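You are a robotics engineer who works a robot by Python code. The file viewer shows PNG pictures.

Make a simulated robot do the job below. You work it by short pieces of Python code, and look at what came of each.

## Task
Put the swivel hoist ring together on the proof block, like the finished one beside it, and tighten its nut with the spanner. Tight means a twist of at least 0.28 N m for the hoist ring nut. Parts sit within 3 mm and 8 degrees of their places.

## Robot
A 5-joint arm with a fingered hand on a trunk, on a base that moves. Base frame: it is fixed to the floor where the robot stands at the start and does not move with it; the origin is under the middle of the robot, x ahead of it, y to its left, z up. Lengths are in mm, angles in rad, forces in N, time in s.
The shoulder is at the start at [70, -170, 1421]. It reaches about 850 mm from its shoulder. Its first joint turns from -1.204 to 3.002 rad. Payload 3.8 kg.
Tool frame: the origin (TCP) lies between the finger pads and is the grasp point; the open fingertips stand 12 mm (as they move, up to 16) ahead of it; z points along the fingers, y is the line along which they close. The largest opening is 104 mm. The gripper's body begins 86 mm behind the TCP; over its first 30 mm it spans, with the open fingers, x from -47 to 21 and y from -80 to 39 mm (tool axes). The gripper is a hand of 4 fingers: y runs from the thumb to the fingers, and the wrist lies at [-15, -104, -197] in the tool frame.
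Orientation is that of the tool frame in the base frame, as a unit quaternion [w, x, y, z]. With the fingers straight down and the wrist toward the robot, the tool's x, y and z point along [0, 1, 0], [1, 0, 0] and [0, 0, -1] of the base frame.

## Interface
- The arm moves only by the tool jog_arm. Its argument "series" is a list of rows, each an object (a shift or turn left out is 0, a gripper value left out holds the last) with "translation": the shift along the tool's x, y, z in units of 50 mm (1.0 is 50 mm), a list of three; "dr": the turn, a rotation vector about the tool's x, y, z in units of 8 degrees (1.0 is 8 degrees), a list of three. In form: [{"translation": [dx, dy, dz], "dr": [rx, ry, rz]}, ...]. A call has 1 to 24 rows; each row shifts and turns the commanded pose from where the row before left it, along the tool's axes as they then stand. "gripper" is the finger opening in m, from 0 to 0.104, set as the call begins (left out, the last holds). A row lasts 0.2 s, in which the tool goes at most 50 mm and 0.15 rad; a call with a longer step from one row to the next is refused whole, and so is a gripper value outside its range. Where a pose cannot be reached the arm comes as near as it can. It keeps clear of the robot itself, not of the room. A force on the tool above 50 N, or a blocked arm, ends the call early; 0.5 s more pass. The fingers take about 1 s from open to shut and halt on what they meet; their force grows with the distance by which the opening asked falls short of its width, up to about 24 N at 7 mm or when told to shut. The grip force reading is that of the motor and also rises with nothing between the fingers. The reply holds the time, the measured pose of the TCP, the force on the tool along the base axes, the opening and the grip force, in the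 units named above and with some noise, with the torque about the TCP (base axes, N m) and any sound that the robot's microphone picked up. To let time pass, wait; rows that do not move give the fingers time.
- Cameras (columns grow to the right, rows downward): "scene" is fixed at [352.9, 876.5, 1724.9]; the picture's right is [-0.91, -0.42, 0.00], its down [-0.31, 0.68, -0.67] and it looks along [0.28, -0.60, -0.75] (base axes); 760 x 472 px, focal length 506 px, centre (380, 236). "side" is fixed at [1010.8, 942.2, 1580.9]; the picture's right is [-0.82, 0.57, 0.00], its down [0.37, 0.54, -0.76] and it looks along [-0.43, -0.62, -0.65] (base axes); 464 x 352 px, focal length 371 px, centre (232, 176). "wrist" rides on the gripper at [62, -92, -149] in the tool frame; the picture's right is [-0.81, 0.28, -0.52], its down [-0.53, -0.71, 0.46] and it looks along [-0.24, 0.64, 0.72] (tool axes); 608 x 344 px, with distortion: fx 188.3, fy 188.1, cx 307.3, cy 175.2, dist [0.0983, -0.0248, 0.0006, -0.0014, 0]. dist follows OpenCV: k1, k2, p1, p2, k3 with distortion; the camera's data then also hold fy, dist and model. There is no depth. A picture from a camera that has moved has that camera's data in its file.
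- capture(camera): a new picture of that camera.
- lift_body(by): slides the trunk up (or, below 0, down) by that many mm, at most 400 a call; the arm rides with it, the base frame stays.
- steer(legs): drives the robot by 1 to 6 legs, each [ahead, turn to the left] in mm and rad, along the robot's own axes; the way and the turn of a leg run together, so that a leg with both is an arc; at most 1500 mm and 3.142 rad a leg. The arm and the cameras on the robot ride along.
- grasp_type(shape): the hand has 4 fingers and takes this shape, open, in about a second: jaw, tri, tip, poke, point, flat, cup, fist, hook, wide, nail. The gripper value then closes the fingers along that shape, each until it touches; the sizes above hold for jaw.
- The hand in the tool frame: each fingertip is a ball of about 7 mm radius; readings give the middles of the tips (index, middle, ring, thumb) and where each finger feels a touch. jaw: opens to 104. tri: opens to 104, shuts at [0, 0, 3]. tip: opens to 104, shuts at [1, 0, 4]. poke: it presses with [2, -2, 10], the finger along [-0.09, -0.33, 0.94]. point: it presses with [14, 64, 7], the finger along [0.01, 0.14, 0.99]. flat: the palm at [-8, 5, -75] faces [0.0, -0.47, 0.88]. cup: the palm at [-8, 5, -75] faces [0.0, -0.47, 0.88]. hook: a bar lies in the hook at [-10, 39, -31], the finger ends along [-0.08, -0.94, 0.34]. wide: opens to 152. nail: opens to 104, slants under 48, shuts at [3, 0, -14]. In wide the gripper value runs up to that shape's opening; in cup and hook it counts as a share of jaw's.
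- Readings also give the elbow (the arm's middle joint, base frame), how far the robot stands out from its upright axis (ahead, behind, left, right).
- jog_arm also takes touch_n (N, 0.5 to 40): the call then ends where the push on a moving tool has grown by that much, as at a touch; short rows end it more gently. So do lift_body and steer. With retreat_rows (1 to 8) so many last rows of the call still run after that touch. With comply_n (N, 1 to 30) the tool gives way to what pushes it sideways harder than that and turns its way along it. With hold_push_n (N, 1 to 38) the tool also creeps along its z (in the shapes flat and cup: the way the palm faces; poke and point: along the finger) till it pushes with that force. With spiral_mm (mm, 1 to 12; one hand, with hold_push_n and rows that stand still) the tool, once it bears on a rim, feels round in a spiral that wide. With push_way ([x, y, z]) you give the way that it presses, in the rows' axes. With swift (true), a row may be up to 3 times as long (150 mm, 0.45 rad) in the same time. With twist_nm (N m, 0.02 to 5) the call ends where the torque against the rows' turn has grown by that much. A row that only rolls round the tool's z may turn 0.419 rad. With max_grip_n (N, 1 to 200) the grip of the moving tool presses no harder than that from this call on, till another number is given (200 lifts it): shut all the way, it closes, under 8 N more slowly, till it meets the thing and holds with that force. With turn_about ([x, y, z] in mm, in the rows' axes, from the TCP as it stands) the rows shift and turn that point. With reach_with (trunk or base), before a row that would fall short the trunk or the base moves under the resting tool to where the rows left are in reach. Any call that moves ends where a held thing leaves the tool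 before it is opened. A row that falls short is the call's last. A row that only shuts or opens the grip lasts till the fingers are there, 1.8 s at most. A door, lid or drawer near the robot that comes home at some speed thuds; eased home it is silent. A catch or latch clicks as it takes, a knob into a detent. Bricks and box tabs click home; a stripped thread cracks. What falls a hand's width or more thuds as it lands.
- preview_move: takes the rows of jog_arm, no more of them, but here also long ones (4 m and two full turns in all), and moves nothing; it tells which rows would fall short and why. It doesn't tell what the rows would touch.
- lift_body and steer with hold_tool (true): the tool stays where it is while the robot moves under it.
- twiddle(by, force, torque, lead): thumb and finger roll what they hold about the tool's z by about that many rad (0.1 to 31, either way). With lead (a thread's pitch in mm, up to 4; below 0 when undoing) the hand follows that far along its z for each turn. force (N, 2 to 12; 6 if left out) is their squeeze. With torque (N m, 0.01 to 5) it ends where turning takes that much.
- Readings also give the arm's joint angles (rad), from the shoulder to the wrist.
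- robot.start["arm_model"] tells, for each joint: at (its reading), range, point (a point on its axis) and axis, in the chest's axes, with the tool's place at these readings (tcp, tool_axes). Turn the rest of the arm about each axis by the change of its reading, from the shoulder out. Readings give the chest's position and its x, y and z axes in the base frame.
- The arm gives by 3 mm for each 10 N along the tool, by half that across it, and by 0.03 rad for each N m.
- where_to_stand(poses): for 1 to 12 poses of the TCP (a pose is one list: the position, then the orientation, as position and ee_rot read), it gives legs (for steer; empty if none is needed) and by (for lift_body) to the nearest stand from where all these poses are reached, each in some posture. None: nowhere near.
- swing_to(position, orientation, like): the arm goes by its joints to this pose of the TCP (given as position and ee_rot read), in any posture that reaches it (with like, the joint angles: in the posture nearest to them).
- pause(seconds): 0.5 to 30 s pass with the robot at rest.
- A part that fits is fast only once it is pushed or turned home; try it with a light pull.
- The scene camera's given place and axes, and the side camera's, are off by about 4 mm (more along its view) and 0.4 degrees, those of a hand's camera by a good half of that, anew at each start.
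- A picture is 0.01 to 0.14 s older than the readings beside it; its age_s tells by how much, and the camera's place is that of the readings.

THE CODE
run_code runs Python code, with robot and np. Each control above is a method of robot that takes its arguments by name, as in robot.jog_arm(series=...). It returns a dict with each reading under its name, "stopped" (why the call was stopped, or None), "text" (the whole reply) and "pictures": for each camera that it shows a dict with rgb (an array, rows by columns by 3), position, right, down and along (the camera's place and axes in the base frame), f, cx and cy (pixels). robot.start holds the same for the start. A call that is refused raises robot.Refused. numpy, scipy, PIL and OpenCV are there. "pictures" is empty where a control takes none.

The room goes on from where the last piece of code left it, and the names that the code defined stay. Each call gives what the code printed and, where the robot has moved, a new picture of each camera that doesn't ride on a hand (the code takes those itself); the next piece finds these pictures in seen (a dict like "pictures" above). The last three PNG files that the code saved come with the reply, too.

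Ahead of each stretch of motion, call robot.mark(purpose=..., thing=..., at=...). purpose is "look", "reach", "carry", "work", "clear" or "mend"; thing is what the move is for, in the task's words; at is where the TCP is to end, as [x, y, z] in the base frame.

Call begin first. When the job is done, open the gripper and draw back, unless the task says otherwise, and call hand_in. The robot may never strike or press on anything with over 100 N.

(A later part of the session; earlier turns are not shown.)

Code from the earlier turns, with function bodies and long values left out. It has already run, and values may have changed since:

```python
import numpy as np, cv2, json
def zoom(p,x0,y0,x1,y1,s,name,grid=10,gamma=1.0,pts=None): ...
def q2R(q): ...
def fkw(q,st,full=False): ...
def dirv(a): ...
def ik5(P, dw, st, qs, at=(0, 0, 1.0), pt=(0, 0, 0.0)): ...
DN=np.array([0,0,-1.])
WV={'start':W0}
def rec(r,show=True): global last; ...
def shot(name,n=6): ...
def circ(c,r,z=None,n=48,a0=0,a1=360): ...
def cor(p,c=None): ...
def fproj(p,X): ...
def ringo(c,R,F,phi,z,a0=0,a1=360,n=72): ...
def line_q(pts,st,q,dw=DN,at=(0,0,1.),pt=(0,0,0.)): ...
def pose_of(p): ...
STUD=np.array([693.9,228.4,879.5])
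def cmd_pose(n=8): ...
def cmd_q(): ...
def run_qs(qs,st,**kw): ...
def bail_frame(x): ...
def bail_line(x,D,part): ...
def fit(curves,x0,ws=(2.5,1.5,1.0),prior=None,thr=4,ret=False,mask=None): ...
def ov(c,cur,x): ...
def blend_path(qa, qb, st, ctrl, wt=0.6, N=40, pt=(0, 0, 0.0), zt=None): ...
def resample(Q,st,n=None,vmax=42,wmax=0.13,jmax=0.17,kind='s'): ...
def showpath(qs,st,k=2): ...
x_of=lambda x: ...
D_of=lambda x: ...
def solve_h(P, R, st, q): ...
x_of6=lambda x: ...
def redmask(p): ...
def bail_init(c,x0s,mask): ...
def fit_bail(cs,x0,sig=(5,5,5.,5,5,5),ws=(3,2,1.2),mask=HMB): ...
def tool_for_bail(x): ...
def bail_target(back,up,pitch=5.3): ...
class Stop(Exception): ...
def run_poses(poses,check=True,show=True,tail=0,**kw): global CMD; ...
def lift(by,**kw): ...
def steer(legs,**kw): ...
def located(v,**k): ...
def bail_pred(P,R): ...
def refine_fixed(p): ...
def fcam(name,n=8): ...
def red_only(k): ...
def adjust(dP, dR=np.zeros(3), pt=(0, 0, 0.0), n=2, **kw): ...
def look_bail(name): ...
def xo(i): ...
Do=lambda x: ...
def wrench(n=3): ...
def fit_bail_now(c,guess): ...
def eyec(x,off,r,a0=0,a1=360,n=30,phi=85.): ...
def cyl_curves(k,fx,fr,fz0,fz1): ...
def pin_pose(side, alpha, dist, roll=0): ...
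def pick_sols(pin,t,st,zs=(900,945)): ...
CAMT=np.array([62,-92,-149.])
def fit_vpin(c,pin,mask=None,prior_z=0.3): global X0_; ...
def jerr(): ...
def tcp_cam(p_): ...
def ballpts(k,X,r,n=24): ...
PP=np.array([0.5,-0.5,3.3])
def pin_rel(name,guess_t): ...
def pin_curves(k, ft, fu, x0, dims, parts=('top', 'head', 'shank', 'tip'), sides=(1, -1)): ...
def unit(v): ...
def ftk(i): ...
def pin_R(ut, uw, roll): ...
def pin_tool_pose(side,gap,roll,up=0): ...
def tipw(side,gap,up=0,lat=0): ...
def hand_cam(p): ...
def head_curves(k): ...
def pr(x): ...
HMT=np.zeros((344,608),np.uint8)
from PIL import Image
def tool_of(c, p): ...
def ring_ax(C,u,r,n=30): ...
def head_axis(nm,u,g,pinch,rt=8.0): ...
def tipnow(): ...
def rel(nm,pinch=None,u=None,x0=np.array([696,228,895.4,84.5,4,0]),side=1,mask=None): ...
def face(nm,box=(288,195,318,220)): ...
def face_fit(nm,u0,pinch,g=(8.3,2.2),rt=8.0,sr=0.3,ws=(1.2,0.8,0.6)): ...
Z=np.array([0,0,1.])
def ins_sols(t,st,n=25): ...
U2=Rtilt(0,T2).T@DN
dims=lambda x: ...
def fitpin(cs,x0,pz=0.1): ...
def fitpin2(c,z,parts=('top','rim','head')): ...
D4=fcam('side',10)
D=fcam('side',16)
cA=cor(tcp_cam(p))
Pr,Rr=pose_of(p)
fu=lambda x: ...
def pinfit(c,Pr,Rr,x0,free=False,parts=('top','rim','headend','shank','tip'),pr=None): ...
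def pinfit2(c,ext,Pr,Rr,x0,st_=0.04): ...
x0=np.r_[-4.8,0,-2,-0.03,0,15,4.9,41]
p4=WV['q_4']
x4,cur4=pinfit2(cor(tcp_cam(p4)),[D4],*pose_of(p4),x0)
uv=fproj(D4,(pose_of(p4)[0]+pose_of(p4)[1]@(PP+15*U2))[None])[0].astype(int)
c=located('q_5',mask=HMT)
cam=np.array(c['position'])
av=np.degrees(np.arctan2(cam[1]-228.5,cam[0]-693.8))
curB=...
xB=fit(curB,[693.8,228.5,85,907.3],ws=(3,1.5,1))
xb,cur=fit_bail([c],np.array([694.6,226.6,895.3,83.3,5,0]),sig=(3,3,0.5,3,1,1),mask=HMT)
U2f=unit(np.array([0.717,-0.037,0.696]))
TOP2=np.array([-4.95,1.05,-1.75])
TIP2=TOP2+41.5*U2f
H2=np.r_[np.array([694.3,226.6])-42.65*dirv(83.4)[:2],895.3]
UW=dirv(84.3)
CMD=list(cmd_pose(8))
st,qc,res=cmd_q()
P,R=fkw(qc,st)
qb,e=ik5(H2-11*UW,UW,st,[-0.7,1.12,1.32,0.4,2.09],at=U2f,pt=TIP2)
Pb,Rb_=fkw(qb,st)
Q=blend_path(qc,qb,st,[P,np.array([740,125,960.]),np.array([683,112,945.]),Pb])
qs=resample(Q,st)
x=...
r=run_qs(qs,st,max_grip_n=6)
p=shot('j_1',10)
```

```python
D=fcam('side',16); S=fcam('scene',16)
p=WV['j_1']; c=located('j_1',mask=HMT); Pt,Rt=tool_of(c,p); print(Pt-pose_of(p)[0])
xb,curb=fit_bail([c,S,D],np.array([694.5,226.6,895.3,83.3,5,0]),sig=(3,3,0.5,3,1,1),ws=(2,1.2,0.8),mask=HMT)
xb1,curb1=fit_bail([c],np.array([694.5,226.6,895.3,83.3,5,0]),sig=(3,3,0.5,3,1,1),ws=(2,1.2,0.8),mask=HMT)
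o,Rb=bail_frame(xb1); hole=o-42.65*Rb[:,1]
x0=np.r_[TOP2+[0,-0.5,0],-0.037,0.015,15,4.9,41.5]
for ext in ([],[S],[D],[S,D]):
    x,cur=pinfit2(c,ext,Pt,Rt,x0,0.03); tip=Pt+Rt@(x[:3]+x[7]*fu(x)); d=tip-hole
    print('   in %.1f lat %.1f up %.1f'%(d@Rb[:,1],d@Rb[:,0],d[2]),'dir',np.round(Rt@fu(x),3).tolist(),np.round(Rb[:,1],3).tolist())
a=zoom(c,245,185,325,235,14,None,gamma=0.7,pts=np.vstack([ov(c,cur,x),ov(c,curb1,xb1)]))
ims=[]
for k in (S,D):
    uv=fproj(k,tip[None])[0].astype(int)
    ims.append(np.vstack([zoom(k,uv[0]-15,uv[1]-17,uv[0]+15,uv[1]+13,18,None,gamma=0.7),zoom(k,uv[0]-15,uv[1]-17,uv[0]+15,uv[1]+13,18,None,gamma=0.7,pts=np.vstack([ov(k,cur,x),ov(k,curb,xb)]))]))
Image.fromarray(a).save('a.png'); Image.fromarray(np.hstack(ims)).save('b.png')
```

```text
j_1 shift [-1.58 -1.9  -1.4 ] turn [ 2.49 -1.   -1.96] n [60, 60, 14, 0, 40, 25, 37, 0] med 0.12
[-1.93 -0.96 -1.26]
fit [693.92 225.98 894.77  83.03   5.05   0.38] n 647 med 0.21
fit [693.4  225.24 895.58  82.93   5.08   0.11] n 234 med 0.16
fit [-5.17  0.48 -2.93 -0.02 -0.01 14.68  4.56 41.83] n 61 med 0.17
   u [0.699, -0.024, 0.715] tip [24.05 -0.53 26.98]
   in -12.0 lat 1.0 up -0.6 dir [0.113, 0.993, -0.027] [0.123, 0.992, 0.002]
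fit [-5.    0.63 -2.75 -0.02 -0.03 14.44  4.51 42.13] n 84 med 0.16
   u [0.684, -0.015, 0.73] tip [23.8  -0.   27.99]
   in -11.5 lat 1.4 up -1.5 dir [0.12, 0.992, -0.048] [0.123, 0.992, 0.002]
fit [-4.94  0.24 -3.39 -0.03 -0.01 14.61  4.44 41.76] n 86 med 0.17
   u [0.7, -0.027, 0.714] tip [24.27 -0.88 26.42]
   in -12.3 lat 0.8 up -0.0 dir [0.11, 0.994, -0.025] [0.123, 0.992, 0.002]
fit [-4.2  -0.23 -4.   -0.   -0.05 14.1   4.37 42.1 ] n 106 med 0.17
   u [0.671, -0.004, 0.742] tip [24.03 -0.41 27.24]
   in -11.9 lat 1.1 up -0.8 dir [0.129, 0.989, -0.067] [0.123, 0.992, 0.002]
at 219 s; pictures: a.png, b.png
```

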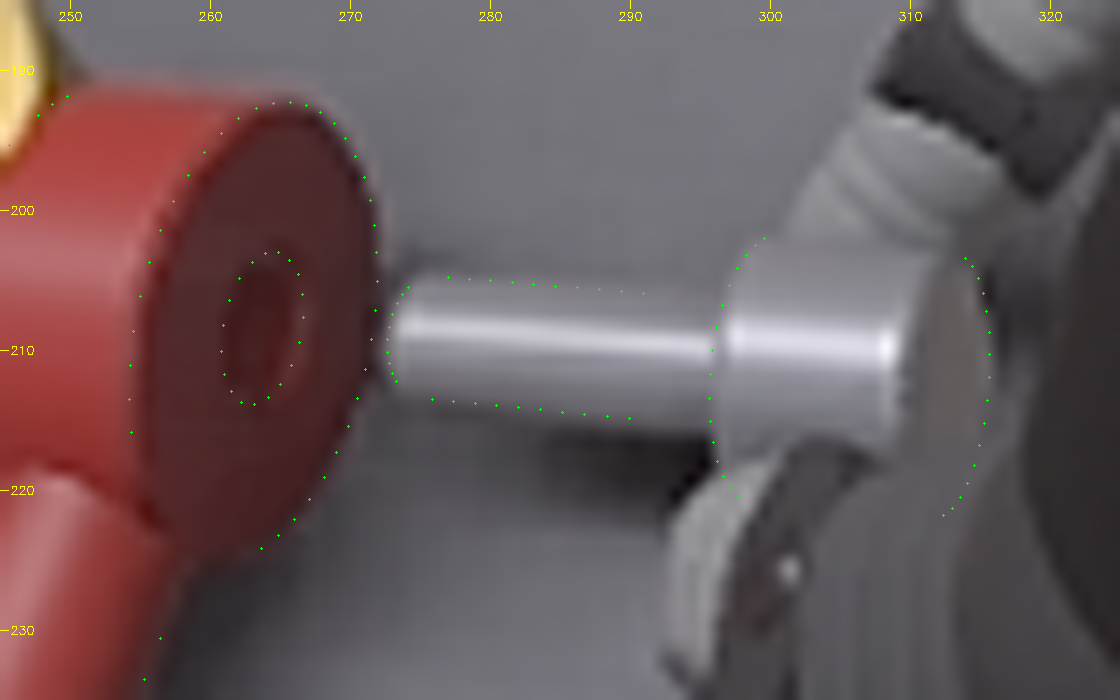

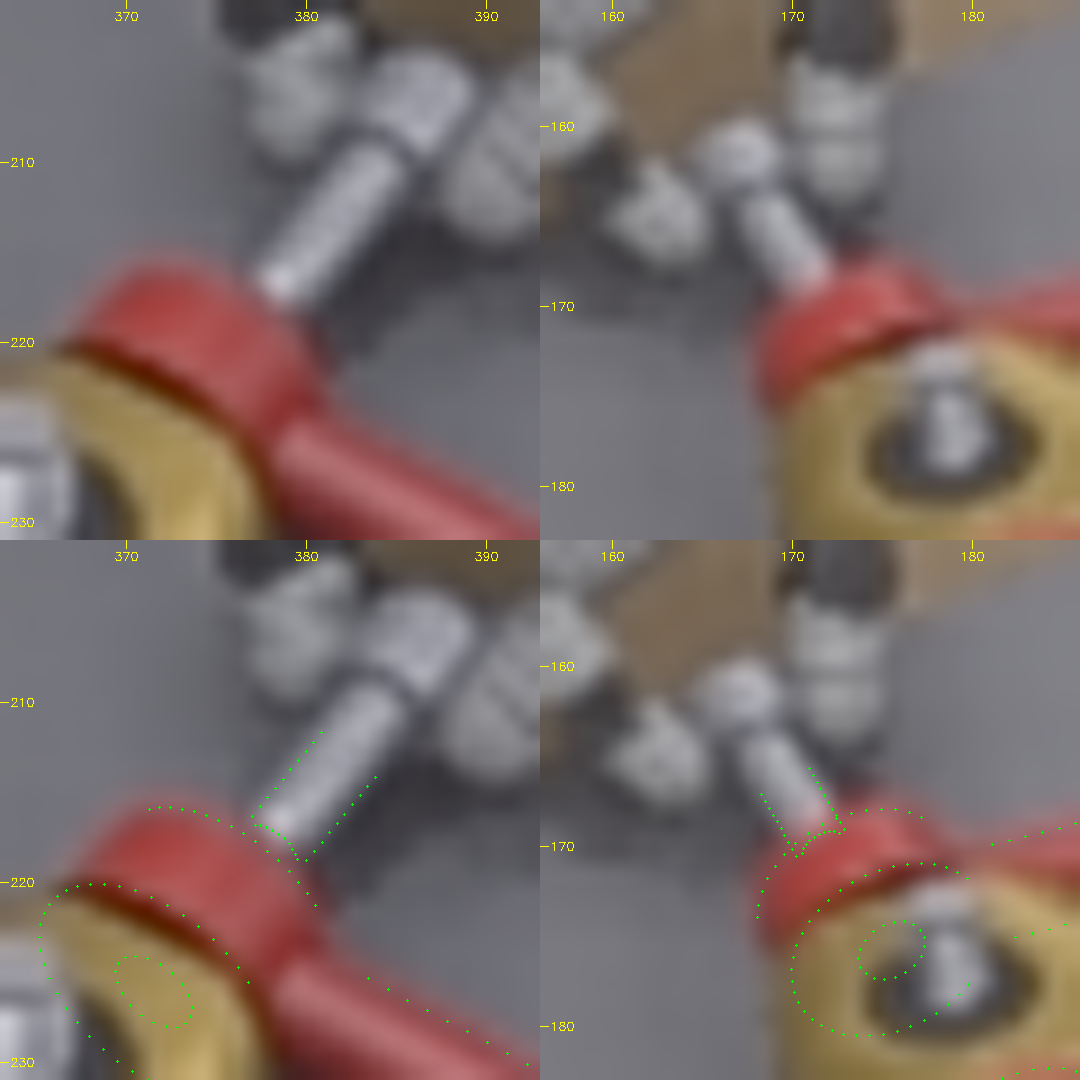

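```python
st,qc,res=cmd_q(); P,R=fkw(qc,st); t0=P+R@TIP2
UI=dirv(83.5); LAT=dirv(83.5-90)
G0=t0+12*UI-0.7*LAT+0.3*Z
pts=[G0-9*UI+0.35*LAT,G0-5*UI]+[G0+s*UI+max(0,min(1,(s-8)/8))*0.5*LAT for s in (-2,0,2,4.5,7.5,11,14,16.5,18.5,20.5,22.5,24)]
qs=line_q(pts,st,qc,UW,U2f,TIP2)
r=run_qs(qs,st,touch_n=4.0)
def tipnow():
    P,R=(np.array(last['position']),q2R(last['ee_rot']))
    d=P+R@TIP2-G0; print('read tip: in %.1f lat %.1f up %.1f'%(d@UI,d@LAT,d[2]),end=' | ')
    d=CMD[0]+CMD[1]@TIP2-G0; print('cmd in %.1f lat %.1f up %.1f'%(d@UI,d@LAT,d[2]))
tipnow()
p=shot('j_2',10)
Image.fromarray(zoom(p,240,175,330,245,12,None,gamma=0.7)).save('a.png')
```

```text
t 222.3 P [689.1 172.5 896.6] yaw -7.9 z [0.074, 0.696, -0.714] F [-0.7, -1.3, -1.0] T [-0.02, -0.02, 0.04] grip 11.0/4.9 h 1365.1 stop None err [ 1.62 -0.11 -1.54] [0.005, 0.001, -0.002]
   > touch: [[0.5, 7.3, 4.4], -, -, [0.1, -10.0, 4.1]]
   > joints allow a turn about the tool's z of: [0.0, -0.175]
read tip: in 24.1 lat 2.2 up -1.3 | cmd in 24.0 lat 0.5 up 0.0
at 222 s; pictures: scene, side, a.png
```

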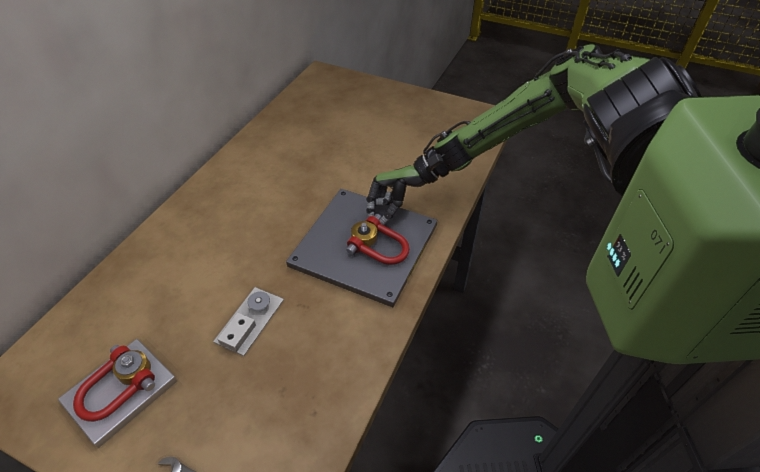

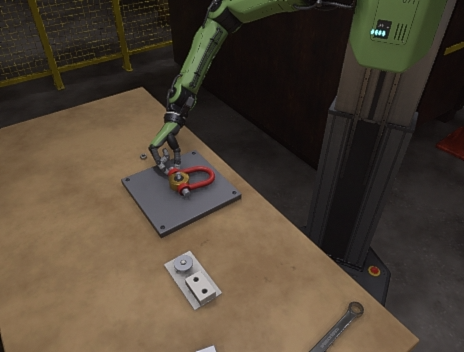

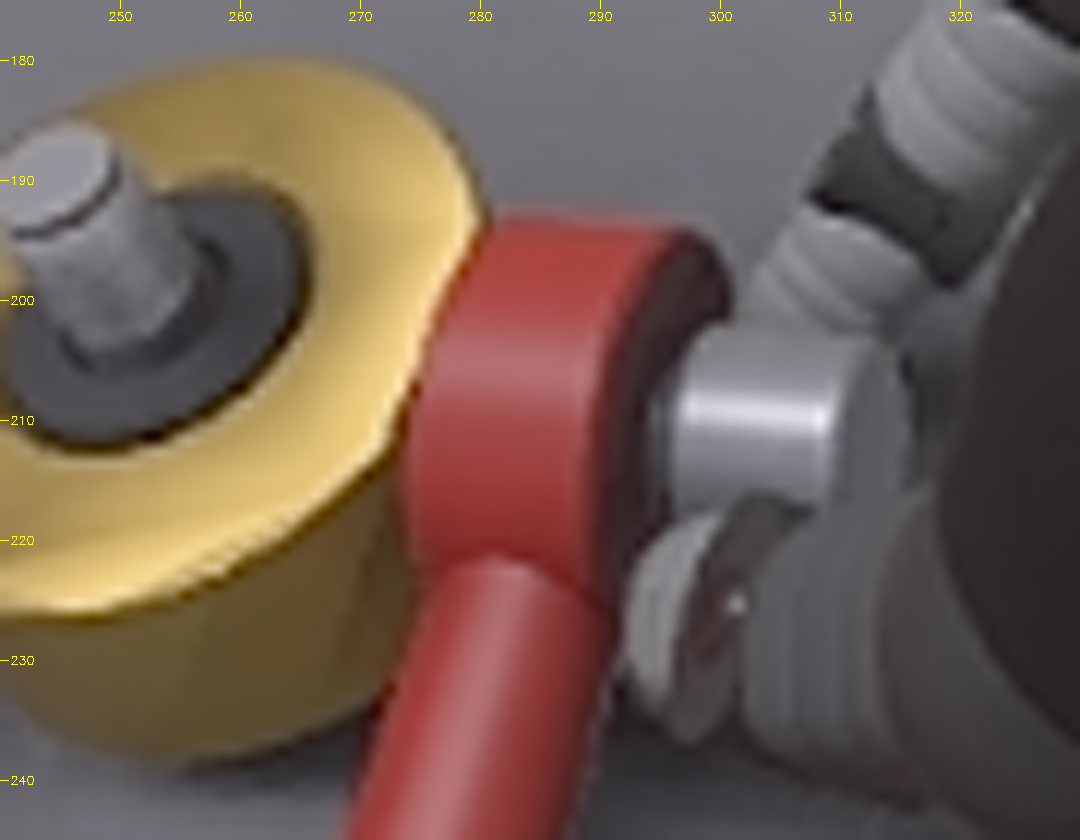

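```python
st,qc,res=cmd_q(); P,R=fkw(qc,st); t0=P+R@TIP2
pts=[t0+s*UI+min(1,s/3)*(0.6*Z-0.5*LAT) for s in (1.2,2.4,3.5,4.5,5.5)]
qs=line_q(pts,st,qc,UW,U2f,TIP2)
r=run_qs(qs,st,touch_n=6.0,tail=2); tipnow()
p=shot('j_3',10)
Image.fromarray(np.hstack([zoom(WV[n],260,180,325,240,11,None,gamma=0.6) for n in ('j_2','j_3')])).save('a.png')
```

```text
t 224.0 P [690.3 177.1 899.1] yaw -8.2 z [0.078, 0.693, -0.717] F [-0.1, -3.8, -2.6] T [-0.05, -0.01, 0.0] grip 9.4/6.0 h 1367.6 stop None err [ 1.71 -1.35  1.51] [0.002, 0.0, -0.007]
   > mean force: [-0.12, -3.46, -2.1]
   > touch: [[1.1, 9.5, 6.2], -, -, [-0.9, -12.2, 6.2]]
   > joints allow a turn about the tool's z of: [0.0, 0.0]
read tip: in 28.8 lat 3.1 up 1.0 | cmd in 29.9 lat 0.9 up -0.5
at 224 s; pictures: scene, side, a.png
```

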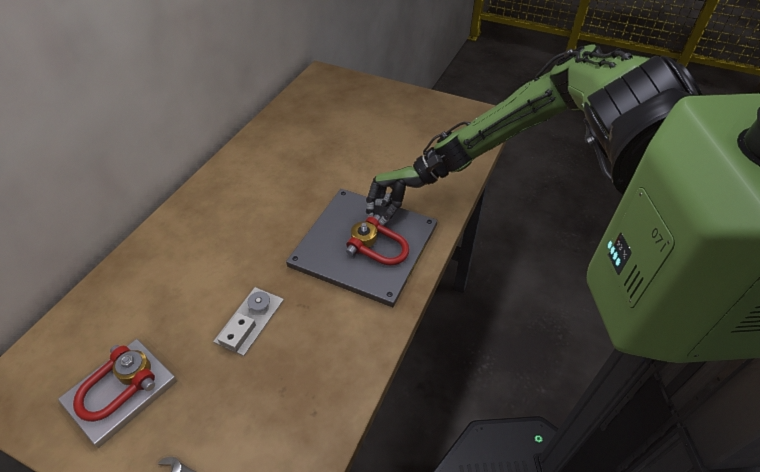

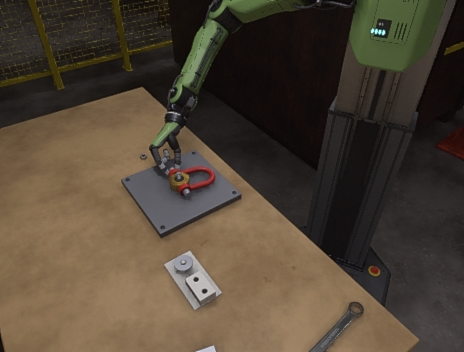

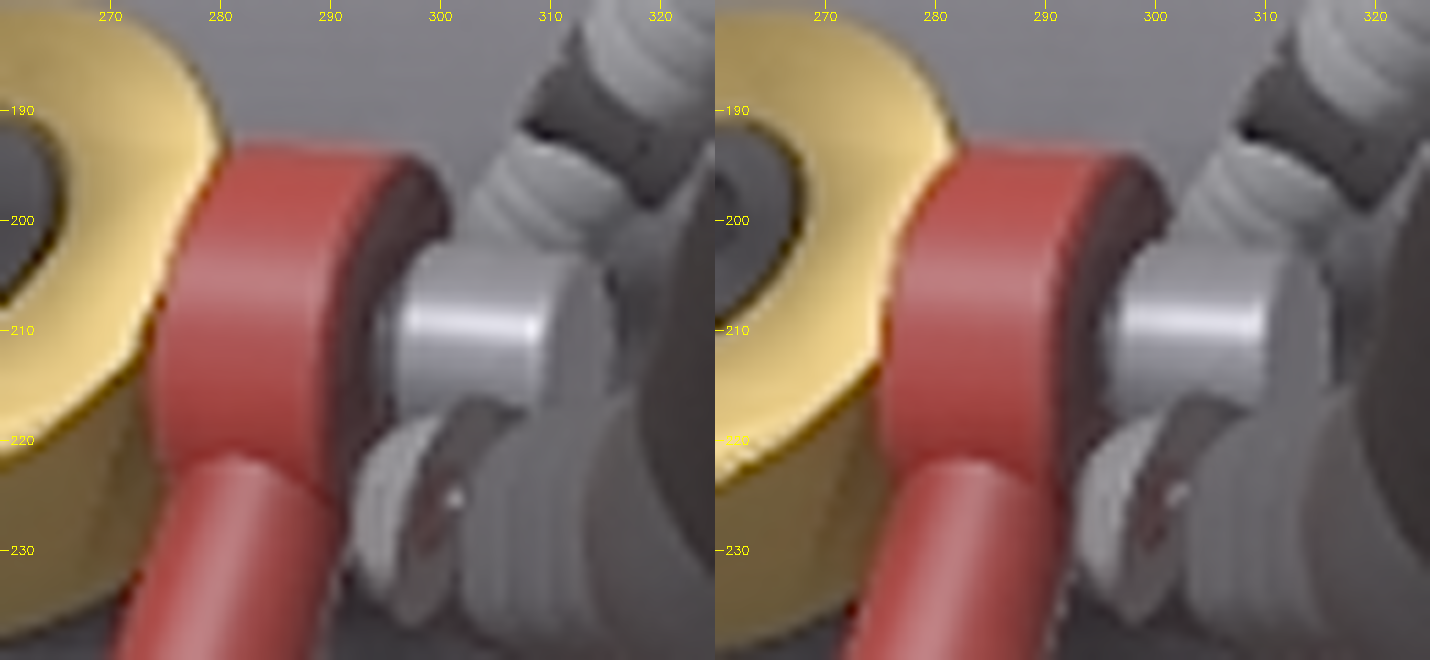

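```python
st,qc,res=cmd_q(); P,R=fkw(qc,st); t0=P+R@TIP2
pts=[t0+s*UI-0.5*Z for s in (-0.8,-1.6,-2.4,-6,-13,-19,-22)]
qs=line_q(pts,st,qc,UW,U2f,TIP2)
robot.mark(purpose='clear',thing='pin',at=[float(x) for x in fkw(qs[-1],st)[0]])
r=run_qs(qs,st,gripper=0.034); tipnow()
p=shot('j_4',10); D=fcam('side',12); S=fcam('scene',12)
c=located('j_4',mask=HMT); Pt,Rt=tool_of(c,p); print(Pt-pose_of(p)[0])
def survey(cs,heads=(1,-1),x0=np.array([694,226.6,895.3,83.8,5,0]),ws=(2,1.2,0.8),mask=None,show=None):
    mask=HMT if mask is None else mask
    xb,cur=fit_bail(cs,x0,sig=(3,3,0.5,3,1,1),ws=ws,mask=mask); o,Rb=bail_frame(xb)
    curB=[]
    for k in cs:
        cam=np.array(k['position']); av=np.degrees(np.arctan2(cam[1]-228.5,cam[0]-693.8))
        curB+=[(k,lambda x,av=av:ringo(x[:2],27.8,25.8,x[2],907.3,av+80,av+280,60)),(k,lambda x,av=av:ringo(x[:2],27.8,25.8,x[2],883.3,av-50,av+50,30)),(k,lambda x:circ([x[0],x[1],907.3],x[3],n=30))]
    xB=fit(curB,[693.8,228.3,85,12.6],ws=ws,mask=mask,prior=lambda x:(x[2]-85)/5*0.3)
    d=o-np.r_[xB[:2],0]; print('bail rel body: along axis %.1f, across %.1f, yaw %.1f'%(d@Rb[:,1]-895.3*Rb[2,1],d[:2]@dirv(xb[3]-90)[:2],xb[3]-xB[2]))
    return xb,xB,cur,curB
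xb,xB,cur,curB=survey([c]); o,Rb=bail_frame(xb); ax=Rb[:,1]
x0=np.r_[o-60*ax]
curP=pin_curves(c,lambda x:x[:3],lambda x:ax,x0,lambda x:(9,15,5,41.5),parts=('top','rim','head','headend'))
xp=fit(curP,x0,ws=(3,1.5,0.8),mask=HMT,prior=lambda x:np.cross(x-o,ax)/0.7*0.3); print('head top from face',(o-xp)@ax-42.65)
Image.fromarray(zoom(c,230,175,330,250,12,None,gamma=0.6,pts=np.vstack([ov(c,cur,xb),ov(c,curP,xp),ov(c,curB,xB)]))).save('a.png')
print('head top rel tool',Rt.T@(xp-Pt))
```

```text
t 225.9 P [687.3 154.9 898.3] yaw -7.9 z [0.05, 0.692, -0.72] F [0.3, -0.1, -0.9] T [-0.01, 0.0, 0.0] grip 34.1/0.1 h 1366.7 stop None err [ 1.6  -1.52  0.63] [-0.003, -0.0, -0.001]
   > joints allow a turn about the tool's z of: [0.0, 0.0]
read tip: in 6.4 lat 2.3 up 0.0 | cmd in 7.7 lat 0.5 up -0.5
j_4 shift [-2.47 -0.37 -1.58] turn [ 2.25 -2.07 -1.2 ] n [59, 54, 16, 0, 40, 0, 22, 0] med 0.13
[-1.64  0.25  0.36]
fit [693.49 228.23 896.9   83.97   5.16  -0.23] n 210 med 0.22
fit [693.78 229.39  86.48  14.27] n 99 med 0.15
bail rel body: along axis -1.2, across -0.2, yaw -2.5
fit [686.95 169.31 895.52] n 30 med 0.14
head top from face 16.627736203972482
head top rel tool [ 8.01 -0.53 12.16]
at 226 s; pictures: scene, side, a.png
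```

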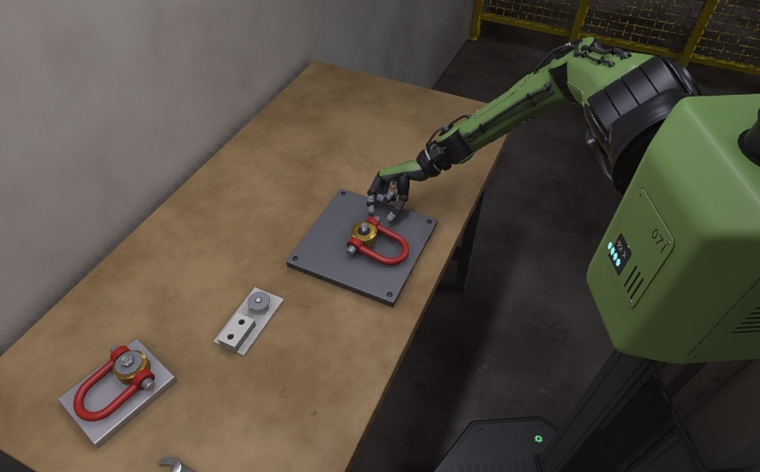

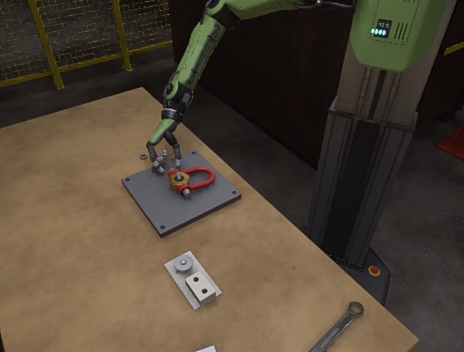

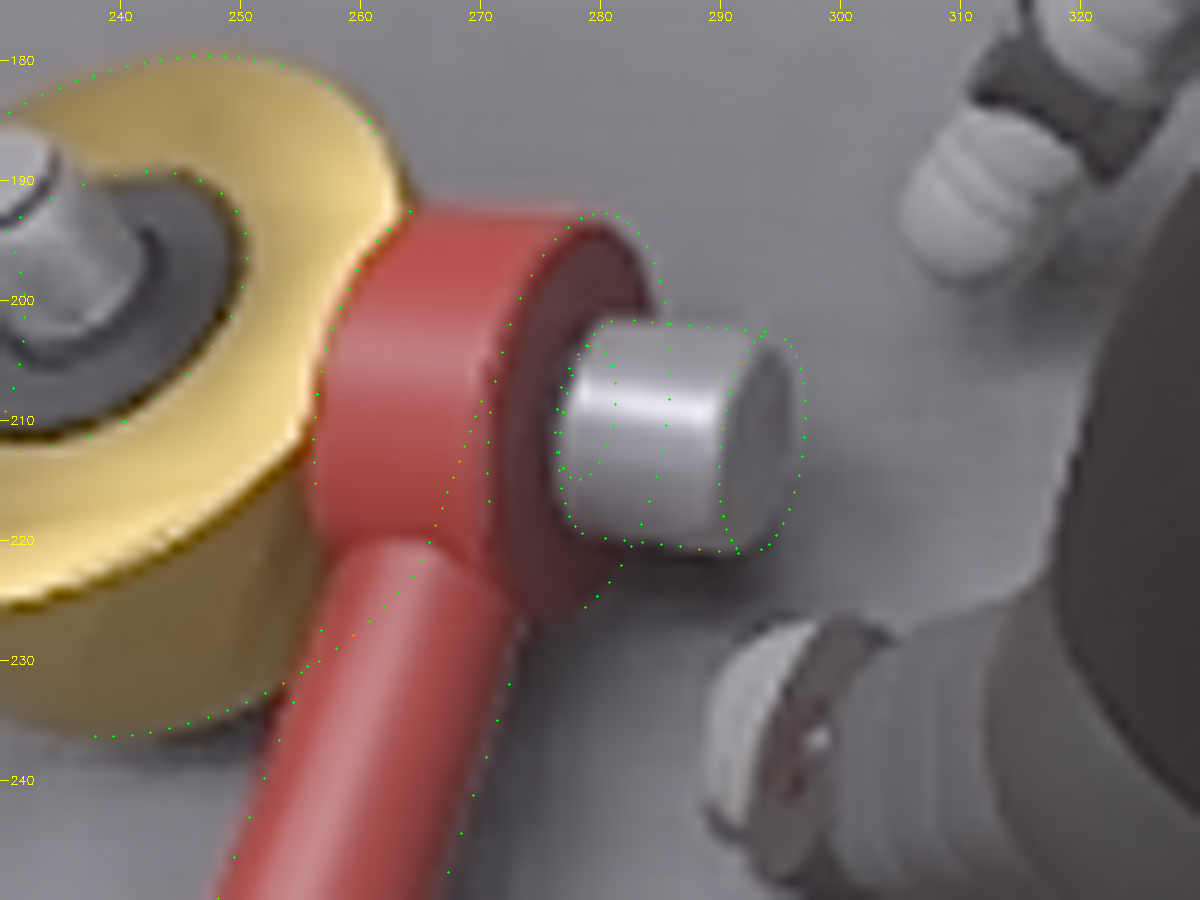

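```python
st,qc,res=cmd_q(); P,R=fkw(qc,st); t0=P+R@TIP2
pts=[t0+s*UI-z*Z for s,z in ((0.1,0.1),(0.3,0.3),(0.7,0.5),(1.5,0.7),(3,0.8),(4.5,0.8),(6,0.8),(7.2,0.8),(8.4,0.8),(9.6,0.8),(10.8,0.8),(12,0.8),(13.2,0.8),(14.4,0.8))]
qs=line_q(pts,st,qc,UW,U2f,TIP2)
robot.mark(purpose='work',thing='pin',at=[float(x) for x in fkw(qs[9],st)[0]])
r=run_qs(qs,st,gripper=0.0,max_grip_n=10,touch_n=6.0); tipnow()
p=shot('j_5',6)
Image.fromarray(zoom(p,240,175,330,245,12,None,gamma=0.6)).save('a.png')
```

```text
t 228.7 P [686.7 161.4 896.5] yaw -8.0 z [0.068, 0.688, -0.722] F [1.3, -1.7, -0.6] T [-0.01, -0.01, -0.01] grip 0.1/10.7 h 1368.4 stop stopped in row 11: the force on the tool changed by as much as was asked; the commanded pose now lies on the row's line, as far along as the tool got err [ 0.02  1.14 -2.95] [-0.006, -0.003, -0.003]
   > joints allow a turn about the tool's z of: [0.0, 0.0]
   > stopped in row 11: the force on the tool changed by as much as was asked; the commanded pose now lies on the row's line, as far along as the tool got
read tip: in 12.8 lat 1.1 up -1.9 | cmd in 11.6 lat 1.1 up 1.3
at 236 s; pictures: scene, side, a.png
```

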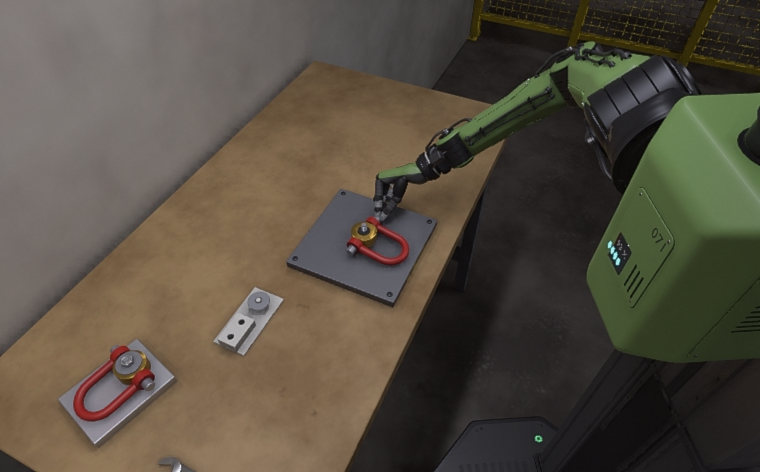

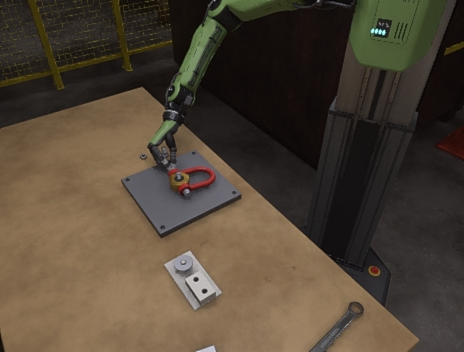

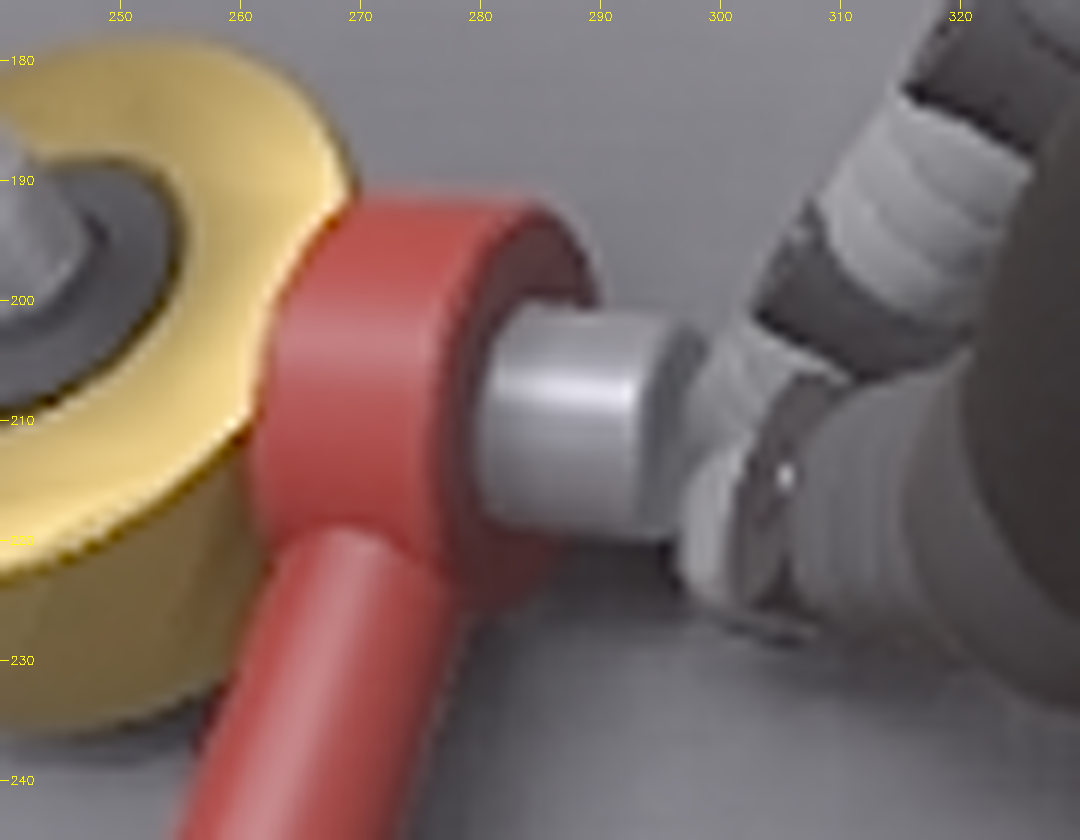

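```python
WA=np.array([812.8,461.5,882.])
ims=[]
for nm,v in WV.items():
    if 'position' not in v or 'dist' not in v: continue
    c=cor(v); d=WA-np.array(c['position']); 
    if d@c['along']<30: continue
    uv=fproj(c,WA[None])[0]
    if 25<uv[0]<583 and 15<uv[1]<330 and np.linalg.norm(d)<300: print(nm,uv.round(),round(np.linalg.norm(d)),'elev %.0f'%np.degrees(np.arcsin(-d[2]/np.linalg.norm(d))))
for nm in ('q_1','q_2','q_4','i_1','i_3'):
    c=cor(WV[nm]); uv=fproj(c,WA[None])[0].astype(int); x0=int(np.clip(uv[0]-40,0,528)); y0=int(np.clip(uv[1]-45,0,254))
    ims.append(zoom(c,x0,y0,x0+80,y0+90,6,None,gamma=0.7))
Image.fromarray(np.vstack([np.hstack(ims[:3]),np.hstack(ims[3:]+[0*ims[0]])])).save('a.png')
```

```text
u_2 [320. 245.] 254 elev 34
u_3 [317. 233.] 254 elev 34
u_6 [305.  43.] 290 elev 46
p_1 [364. 233.] 242 elev 61
p_2 [364. 222.] 215 elev 59
p_3 [368. 215.] 204 elev 56
p_4 [366. 215.] 203 elev 57
p_5 [367. 214.] 205 elev 57
p_6 [368. 215.] 203 elev 57
p_7 [361. 214.] 203 elev 57
p_8 [359. 216.] 201 elev 57
p_9 [359. 215.] 201 elev 57
p_10 [357. 244.] 253 elev 65
i_1 [266.  25.] 237 elev 30
i_2 [266.  25.] 237 elev 30
q_1 [220. 315.] 207 elev 33
q_4 [208. 310.] 217 elev 36
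at 236 s; pictures: a.png
```

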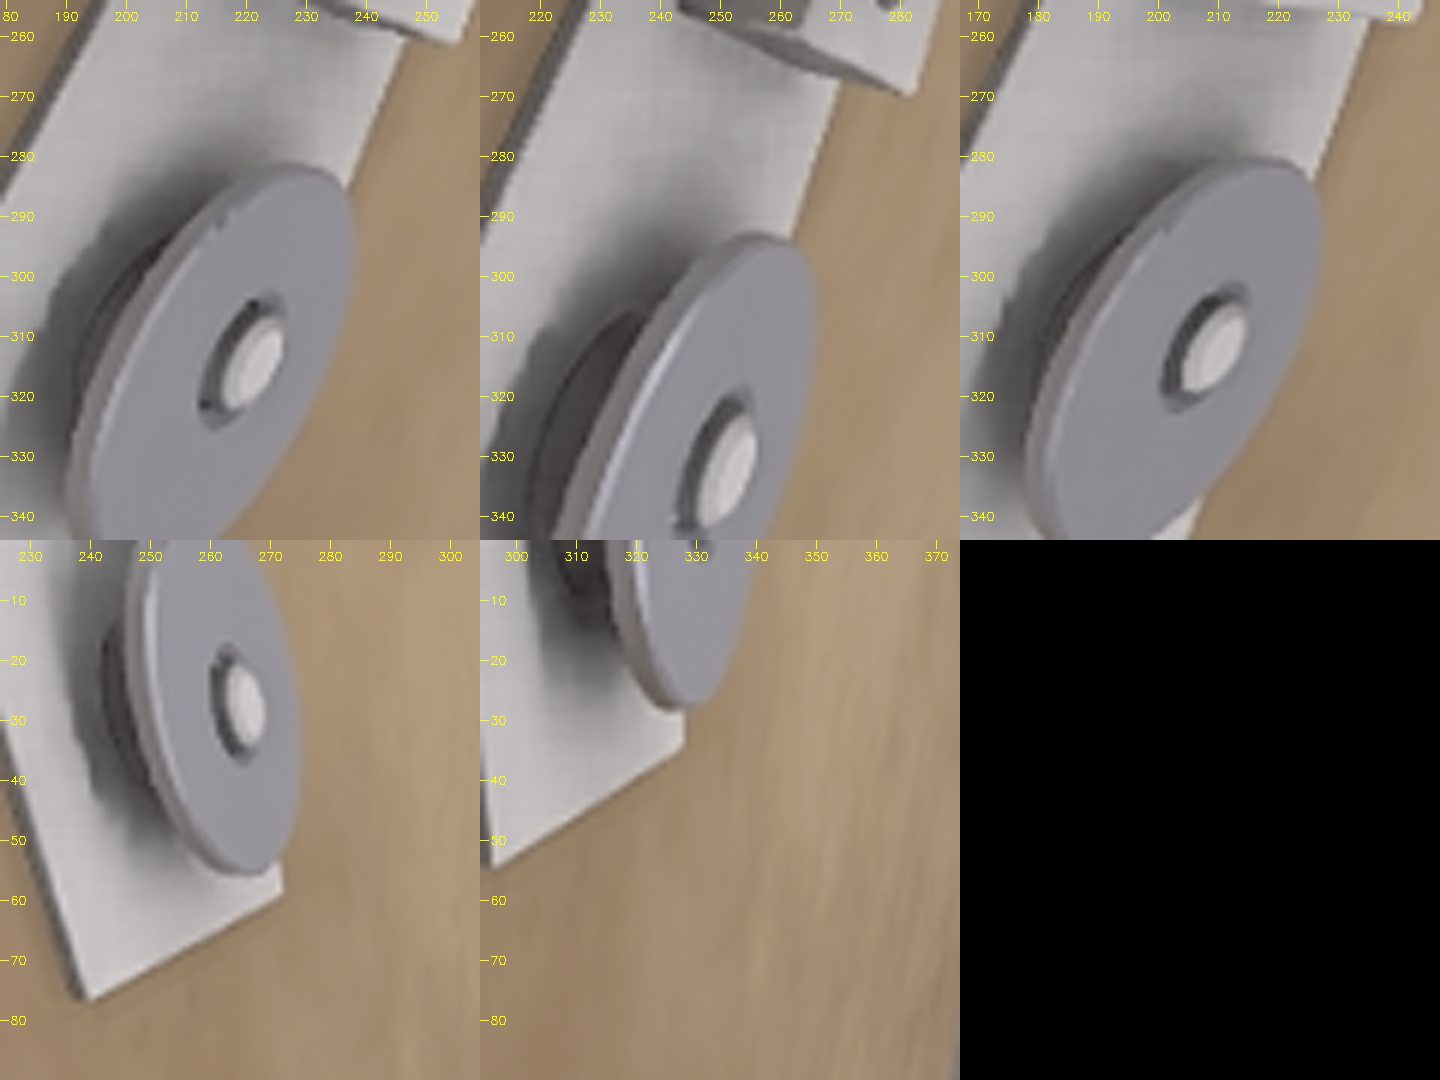

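```python
D=fcam('side',8); S=fcam('scene',8)
def midcam(nm):
    p=WV[nm]; a=cor(p); 
    if 'rd' in p:
        b=cor(tcp_cam(p)); a['position']=(a['position']+b['position'])/2
    return a
def washer_curves(c,cf,dm):
    cam=np.array(c['position']); c0=cf(None); av=np.degrees(np.arctan2(cam[1]-c0[1],cam[0]-c0[0]))
    return [(c,lambda x:circ(cf(x)-[0,0,0.3],dm(x)[0],n=30,a0=av+95,a1=av+265)),(c,lambda x:circ(cf(x)-[0,0,dm(x)[1]-0.3],dm(x)[0],n=30,a0=av-80,a1=av+80)),
            (c,lambda x:circ(cf(x)-[0,0,0.5],dm(x)[0],n=20,a0=av-60,a1=av+60))]
cs=[midcam(n) for n in ('q_1','q_2','q_4','i_1','i_3','u_2','u_3')]
cur=[]
for i,c in enumerate(cs): cur+=washer_curves(c,lambda x,i=i:WA if x is None else x[:3]+x[5+3*i:8+3*i],lambda x:x[3:5])
for c in (S,D): cur+=washer_curves(c,lambda x:WA if x is None else x[:3],lambda x:x[3:5])[:2]
x=fit(cur,np.r_[WA,21.5,3.5,np.zeros(21)],ws=(4,2,1.2,0.8),prior=lambda x:x[5:]/1.0*0.6)
ims=[]
for c in cs[:5]+[D]:
    uv=fproj(c,WA[None])[0].astype(int); x0=int(np.clip(uv[0]-40,0,528)); y0=int(np.clip(uv[1]-45,0,254))
    i=[k is c for k in cs].index(True) if c is not D else None; o_=x[:3]+(x[5+3*i:8+3*i] if i is not None else 0)
    ims.append(zoom(c,x0,y0,x0+80,y0+90,6,None,gamma=0.7,pts=np.vstack([ov(c,cur,x),fproj(c,circ(o_,6.7,n=20)),fproj(c,circ(o_+[0,0,1.5],4.7,n=20)),fproj(c,circ([o_[0],o_[1],863],12,n=30))])))
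Image.fromarray(np.vstack([np.hstack(ims[:3]),np.hstack(ims[3:])])).save('a.png')
```

```text
fit [812.22 460.86 881.37  21.89   4.29   0.2    1.48   0.07  -1.66   0.67  -0.11   0.19  -0.11   0.16  -0.14  -0.57  -1.81  -0.23  -0.25  -2.31   0.12   0.02   0.19  -0.06
  -0.05  -0.05] n 372 med 0.13
at 249 s; pictures: a.png
```

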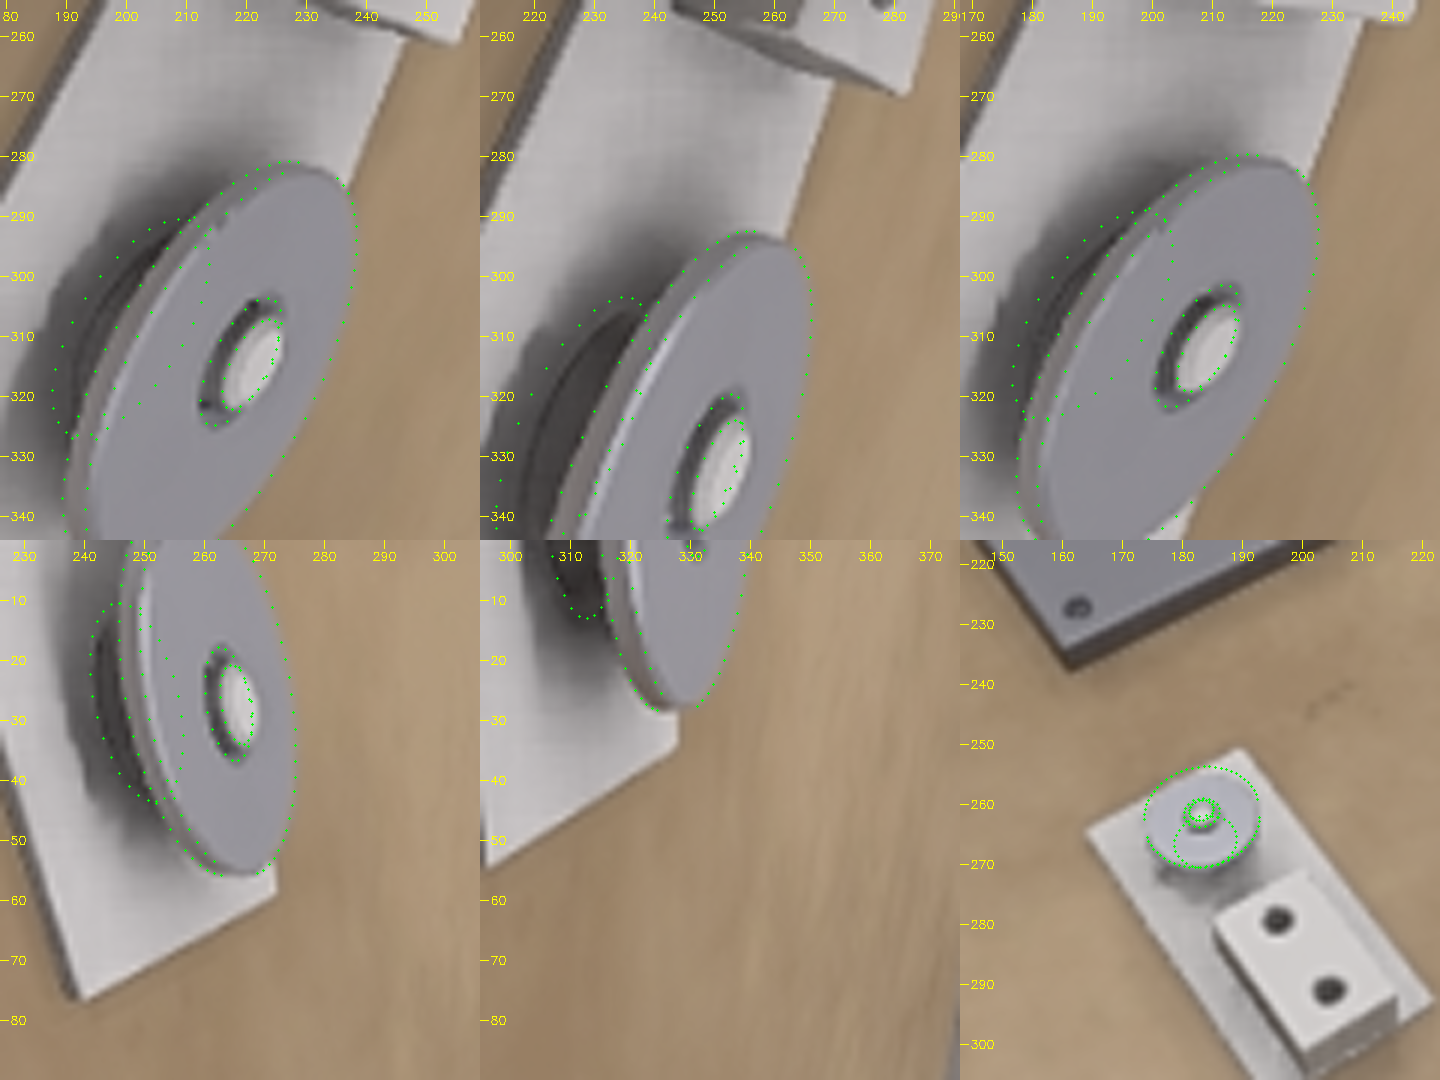

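```python
WA=np.array([812.2,460.9,881.4])
st,qc,res=cmd_q(); P,R=fkw(qc,st); print(st,qc,res)
pick_sols(WA,0,st,zs=(879,925))
for th in (2,0,-2):
    print('stud',th); pick_sols(STUD,0,np.r_[st[:2],np.radians(th),st[3]],zs=(915,960)); print('nut'); pick_sols([714.9,24.5],0,np.r_[st[:2],np.radians(th),st[3]],zs=(866,910))
```

```text
[ 143.43  401.79    0.51 1366.73] [-0.7   1.12  1.44  0.24  2.09] [ 0.88  0.2  -0.96  0.17  0.58  0.57]
    yaw 11 [ 0.4   0.19  1.3  -1.08  0.3 ] up: yaw 10 0.0 elb [ 455.  306. 1071.]
stud 2
    yaw -5 [ 0.19  0.08  1.75 -1.3   0.13] up: yaw -6 0.0 elb [ 314.  211. 1041.]
nut
    yaw -38 [ 0.29  0.41  1.33 -1.11  0.68] up: yaw -41 0.0 elb [ 340.  105. 1076.]
stud 0
    yaw -4 [ 0.21  0.04  1.72 -1.29  0.07] up: yaw -4 0.0 elb [ 314.  219. 1042.]
nut
    yaw -36 [ 0.31  0.37  1.31 -1.09  0.61] up: yaw -39 0.0 elb [ 339.  110. 1075.]
stud -2
    yaw -2 [ 0.23  0.    1.7  -1.29  0.  ] up: yaw -2 0.0 elb [ 314.  226. 1043.]
nut
    yaw -34 [ 0.34  0.33  1.29 -1.07  0.54] up: yaw -36 0.0 elb [ 339.  115. 1074.]
at 249 s; pictures: none, as the robot has not moved
```

```python
GW=np.array([812.2,460.9,879.3])
qb,e=ik5(GW+[0,0,38],DN,st,[0.4,0.19,1.3,-1.08,0.3],pt=PP); Pb=fkw(qb,st)[0]
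Q=blend_path(qc,qb,st,[P,P+[-4,-50,45],np.array([700,230,1050.]),np.array([800,440,990.]),Pb])
qs=resample(Q,st); print(len(qs))
def clear_report(qs,st,k=1):
    for x in qs[::k]:
        p_,R_=fkw(x,st); tips=[p_+R_@np.array(t) for t in ([0,38,4],[0,-38,3],[-25,-6,-55])]
        print(p_.round(),'z',R_[:,2],'cam',(p_+R_@CAMT).round(),'q',x,'tips',[t.round().tolist() for t in tips[:2]])
clear_report(qs,st)
```

```text
24
[687. 158. 902.] z [ 0.04  0.68 -0.73] cam [ 595.  110. 1056.] q [-0.71  1.14  1.43  0.27  2.07] tips [[725.0, 157.0, 898.0], [650.0, 163.0, 901.0]]
[687. 155. 907.] z [ 0.02  0.66 -0.75] cam [ 595.  106. 1061.] q [-0.72  1.17  1.42  0.3   2.04] tips [[725.0, 156.0, 903.0], [650.0, 158.0, 905.0]]
[688. 152. 913.] z [-0.01  0.64 -0.77] cam [ 596.  102. 1066.] q [-0.74  1.21  1.41  0.34  2.  ] tips [[726.0, 156.0, 910.0], [650.0, 153.0, 910.0]]
[688. 151. 920.] z [-0.04  0.61 -0.79] cam [ 596.   99. 1072.] q [-0.75  1.25  1.41  0.39  1.96] tips [[726.0, 158.0, 918.0], [650.0, 149.0, 916.0]]
[689. 153. 928.] z [-0.07  0.58 -0.81] cam [ 597.   97. 1080.] q [-0.76  1.29  1.4   0.43  1.91] tips [[726.0, 162.0, 927.0], [652.0, 147.0, 923.0]]
[691. 157. 938.] z [-0.09  0.55 -0.83] cam [ 599.   97. 1087.] q [-0.76  1.33  1.4   0.47  1.85] tips [[727.0, 170.0, 938.0], [655.0, 148.0, 932.0]]
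[695. 167. 949.] z [-0.09  0.53 -0.84] cam [ 600.  101. 1094.] q [-0.76  1.36  1.41  0.51  1.78] tips [[729.0, 183.0, 950.0], [660.0, 154.0, 941.0]]
[700. 182. 960.] z [-0.08  0.51 -0.86] cam [ 601.  109. 1100.] q [-0.74  1.37  1.44  0.52  1.7 ] tips [[733.0, 201.0, 964.0], [667.0, 166.0, 950.0]]
[708. 204. 972.] z [-0.02  0.51 -0.86] cam [ 600.  124. 1101.] q [-0.69  1.36  1.48  0.51  1.6 ] tips [[738.0, 226.0, 979.0], [677.0, 187.0, 959.0]]
[717. 233. 982.] z [ 0.07  0.53 -0.85] cam [ 597.  149. 1095.] q [-0.62  1.3   1.54  0.44  1.49] tips [[747.0, 254.0, 993.0], [688.0, 215.0, 964.0]]
[728. 264. 988.] z [ 0.19  0.55 -0.82] cam [ 592.  181. 1084.] q [-0.54  1.19  1.62  0.34  1.37] tips [[757.0, 284.0, 1003.0], [701.0, 248.0, 967.0]]
[740. 295. 991.] z [ 0.31  0.55 -0.77] cam [ 589.  222. 1071.] q [-0.45  1.05  1.68  0.2   1.25] tips [[768.0, 312.0, 1009.0], [713.0, 282.0, 967.0]]
[752. 326. 991.] z [ 0.41  0.53 -0.74] cam [ 590.  268. 1061.] q [-0.36  0.89  1.74  0.04  1.13] tips [[781.0, 339.0, 1011.0], [725.0, 316.0, 965.0]]
[763. 353. 987.] z [ 0.47  0.49 -0.73] cam [ 595.  313. 1056.] q [-0.27  0.74  1.78 -0.13  1.01] tips [[794.0, 363.0, 1008.0], [736.0, 347.0, 961.0]]
[774. 377. 981.] z [ 0.49  0.44 -0.75] cam [ 605.  354. 1055.] q [-0.18  0.6   1.79 -0.29  0.9 ] tips [[806.0, 384.0, 1001.0], [746.0, 373.0, 956.0]]
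[785. 399. 972.] z [ 0.48  0.38 -0.79] cam [ 619.  390. 1056.] q [-0.09  0.49  1.78 -0.45  0.8 ] tips [[818.0, 404.0, 990.0], [755.0, 396.0, 949.0]]
[795. 417. 963.] z [ 0.44  0.32 -0.84] cam [ 636.  421. 1058.] q [-0.    0.4   1.75 -0.6   0.7 ] tips [[830.0, 422.0, 978.0], [763.0, 416.0, 942.0]]
[804. 432. 952.] z [ 0.37  0.26 -0.89] cam [ 653.  446. 1060.] q [ 0.09  0.33  1.7  -0.74  0.61] tips [[840.0, 436.0, 964.0], [770.0, 430.0, 934.0]]
[810. 443. 943.] z [ 0.3   0.2  -0.93] cam [ 669.  464. 1062.] q [ 0.17  0.29  1.65 -0.86  0.54] tips [[847.0, 447.0, 951.0], [775.0, 440.0, 928.0]]
[813. 449. 935.] z [ 0.23  0.15 -0.96] cam [ 682.  478. 1063.] q [ 0.23  0.26  1.59 -0.96  0.48] tips [[851.0, 454.0, 940.0], [777.0, 445.0, 923.0]]
[815. 453. 929.] z [ 0.16  0.1  -0.98] cam [ 692.  488. 1065.] q [ 0.29  0.24  1.54 -1.04  0.42] tips [[852.0, 459.0, 931.0], [778.0, 449.0, 920.0]]
[815. 456. 925.] z [ 0.1   0.06 -0.99] cam [ 701.  495. 1066.] q [ 0.34  0.22  1.49 -1.11  0.38] tips [[853.0, 462.0, 925.0], [778.0, 451.0, 918.0]]
[814. 459. 922.] z [ 0.04  0.03 -1.  ] cam [ 707.  501. 1068.] q [ 0.38  0.21  1.45 -1.17  0.34] tips [[852.0, 465.0, 920.0], [777.0, 453.0, 917.0]]
[813. 460. 921.] z [ 0.  0. -1.] cam [ 712.  506. 1070.] q [ 0.41  0.2   1.42 -1.21  0.31] tips [[850.0, 467.0, 917.0], [775.0, 454.0, 918.0]]
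at 249 s; pictures: none, as the robot has not moved
```

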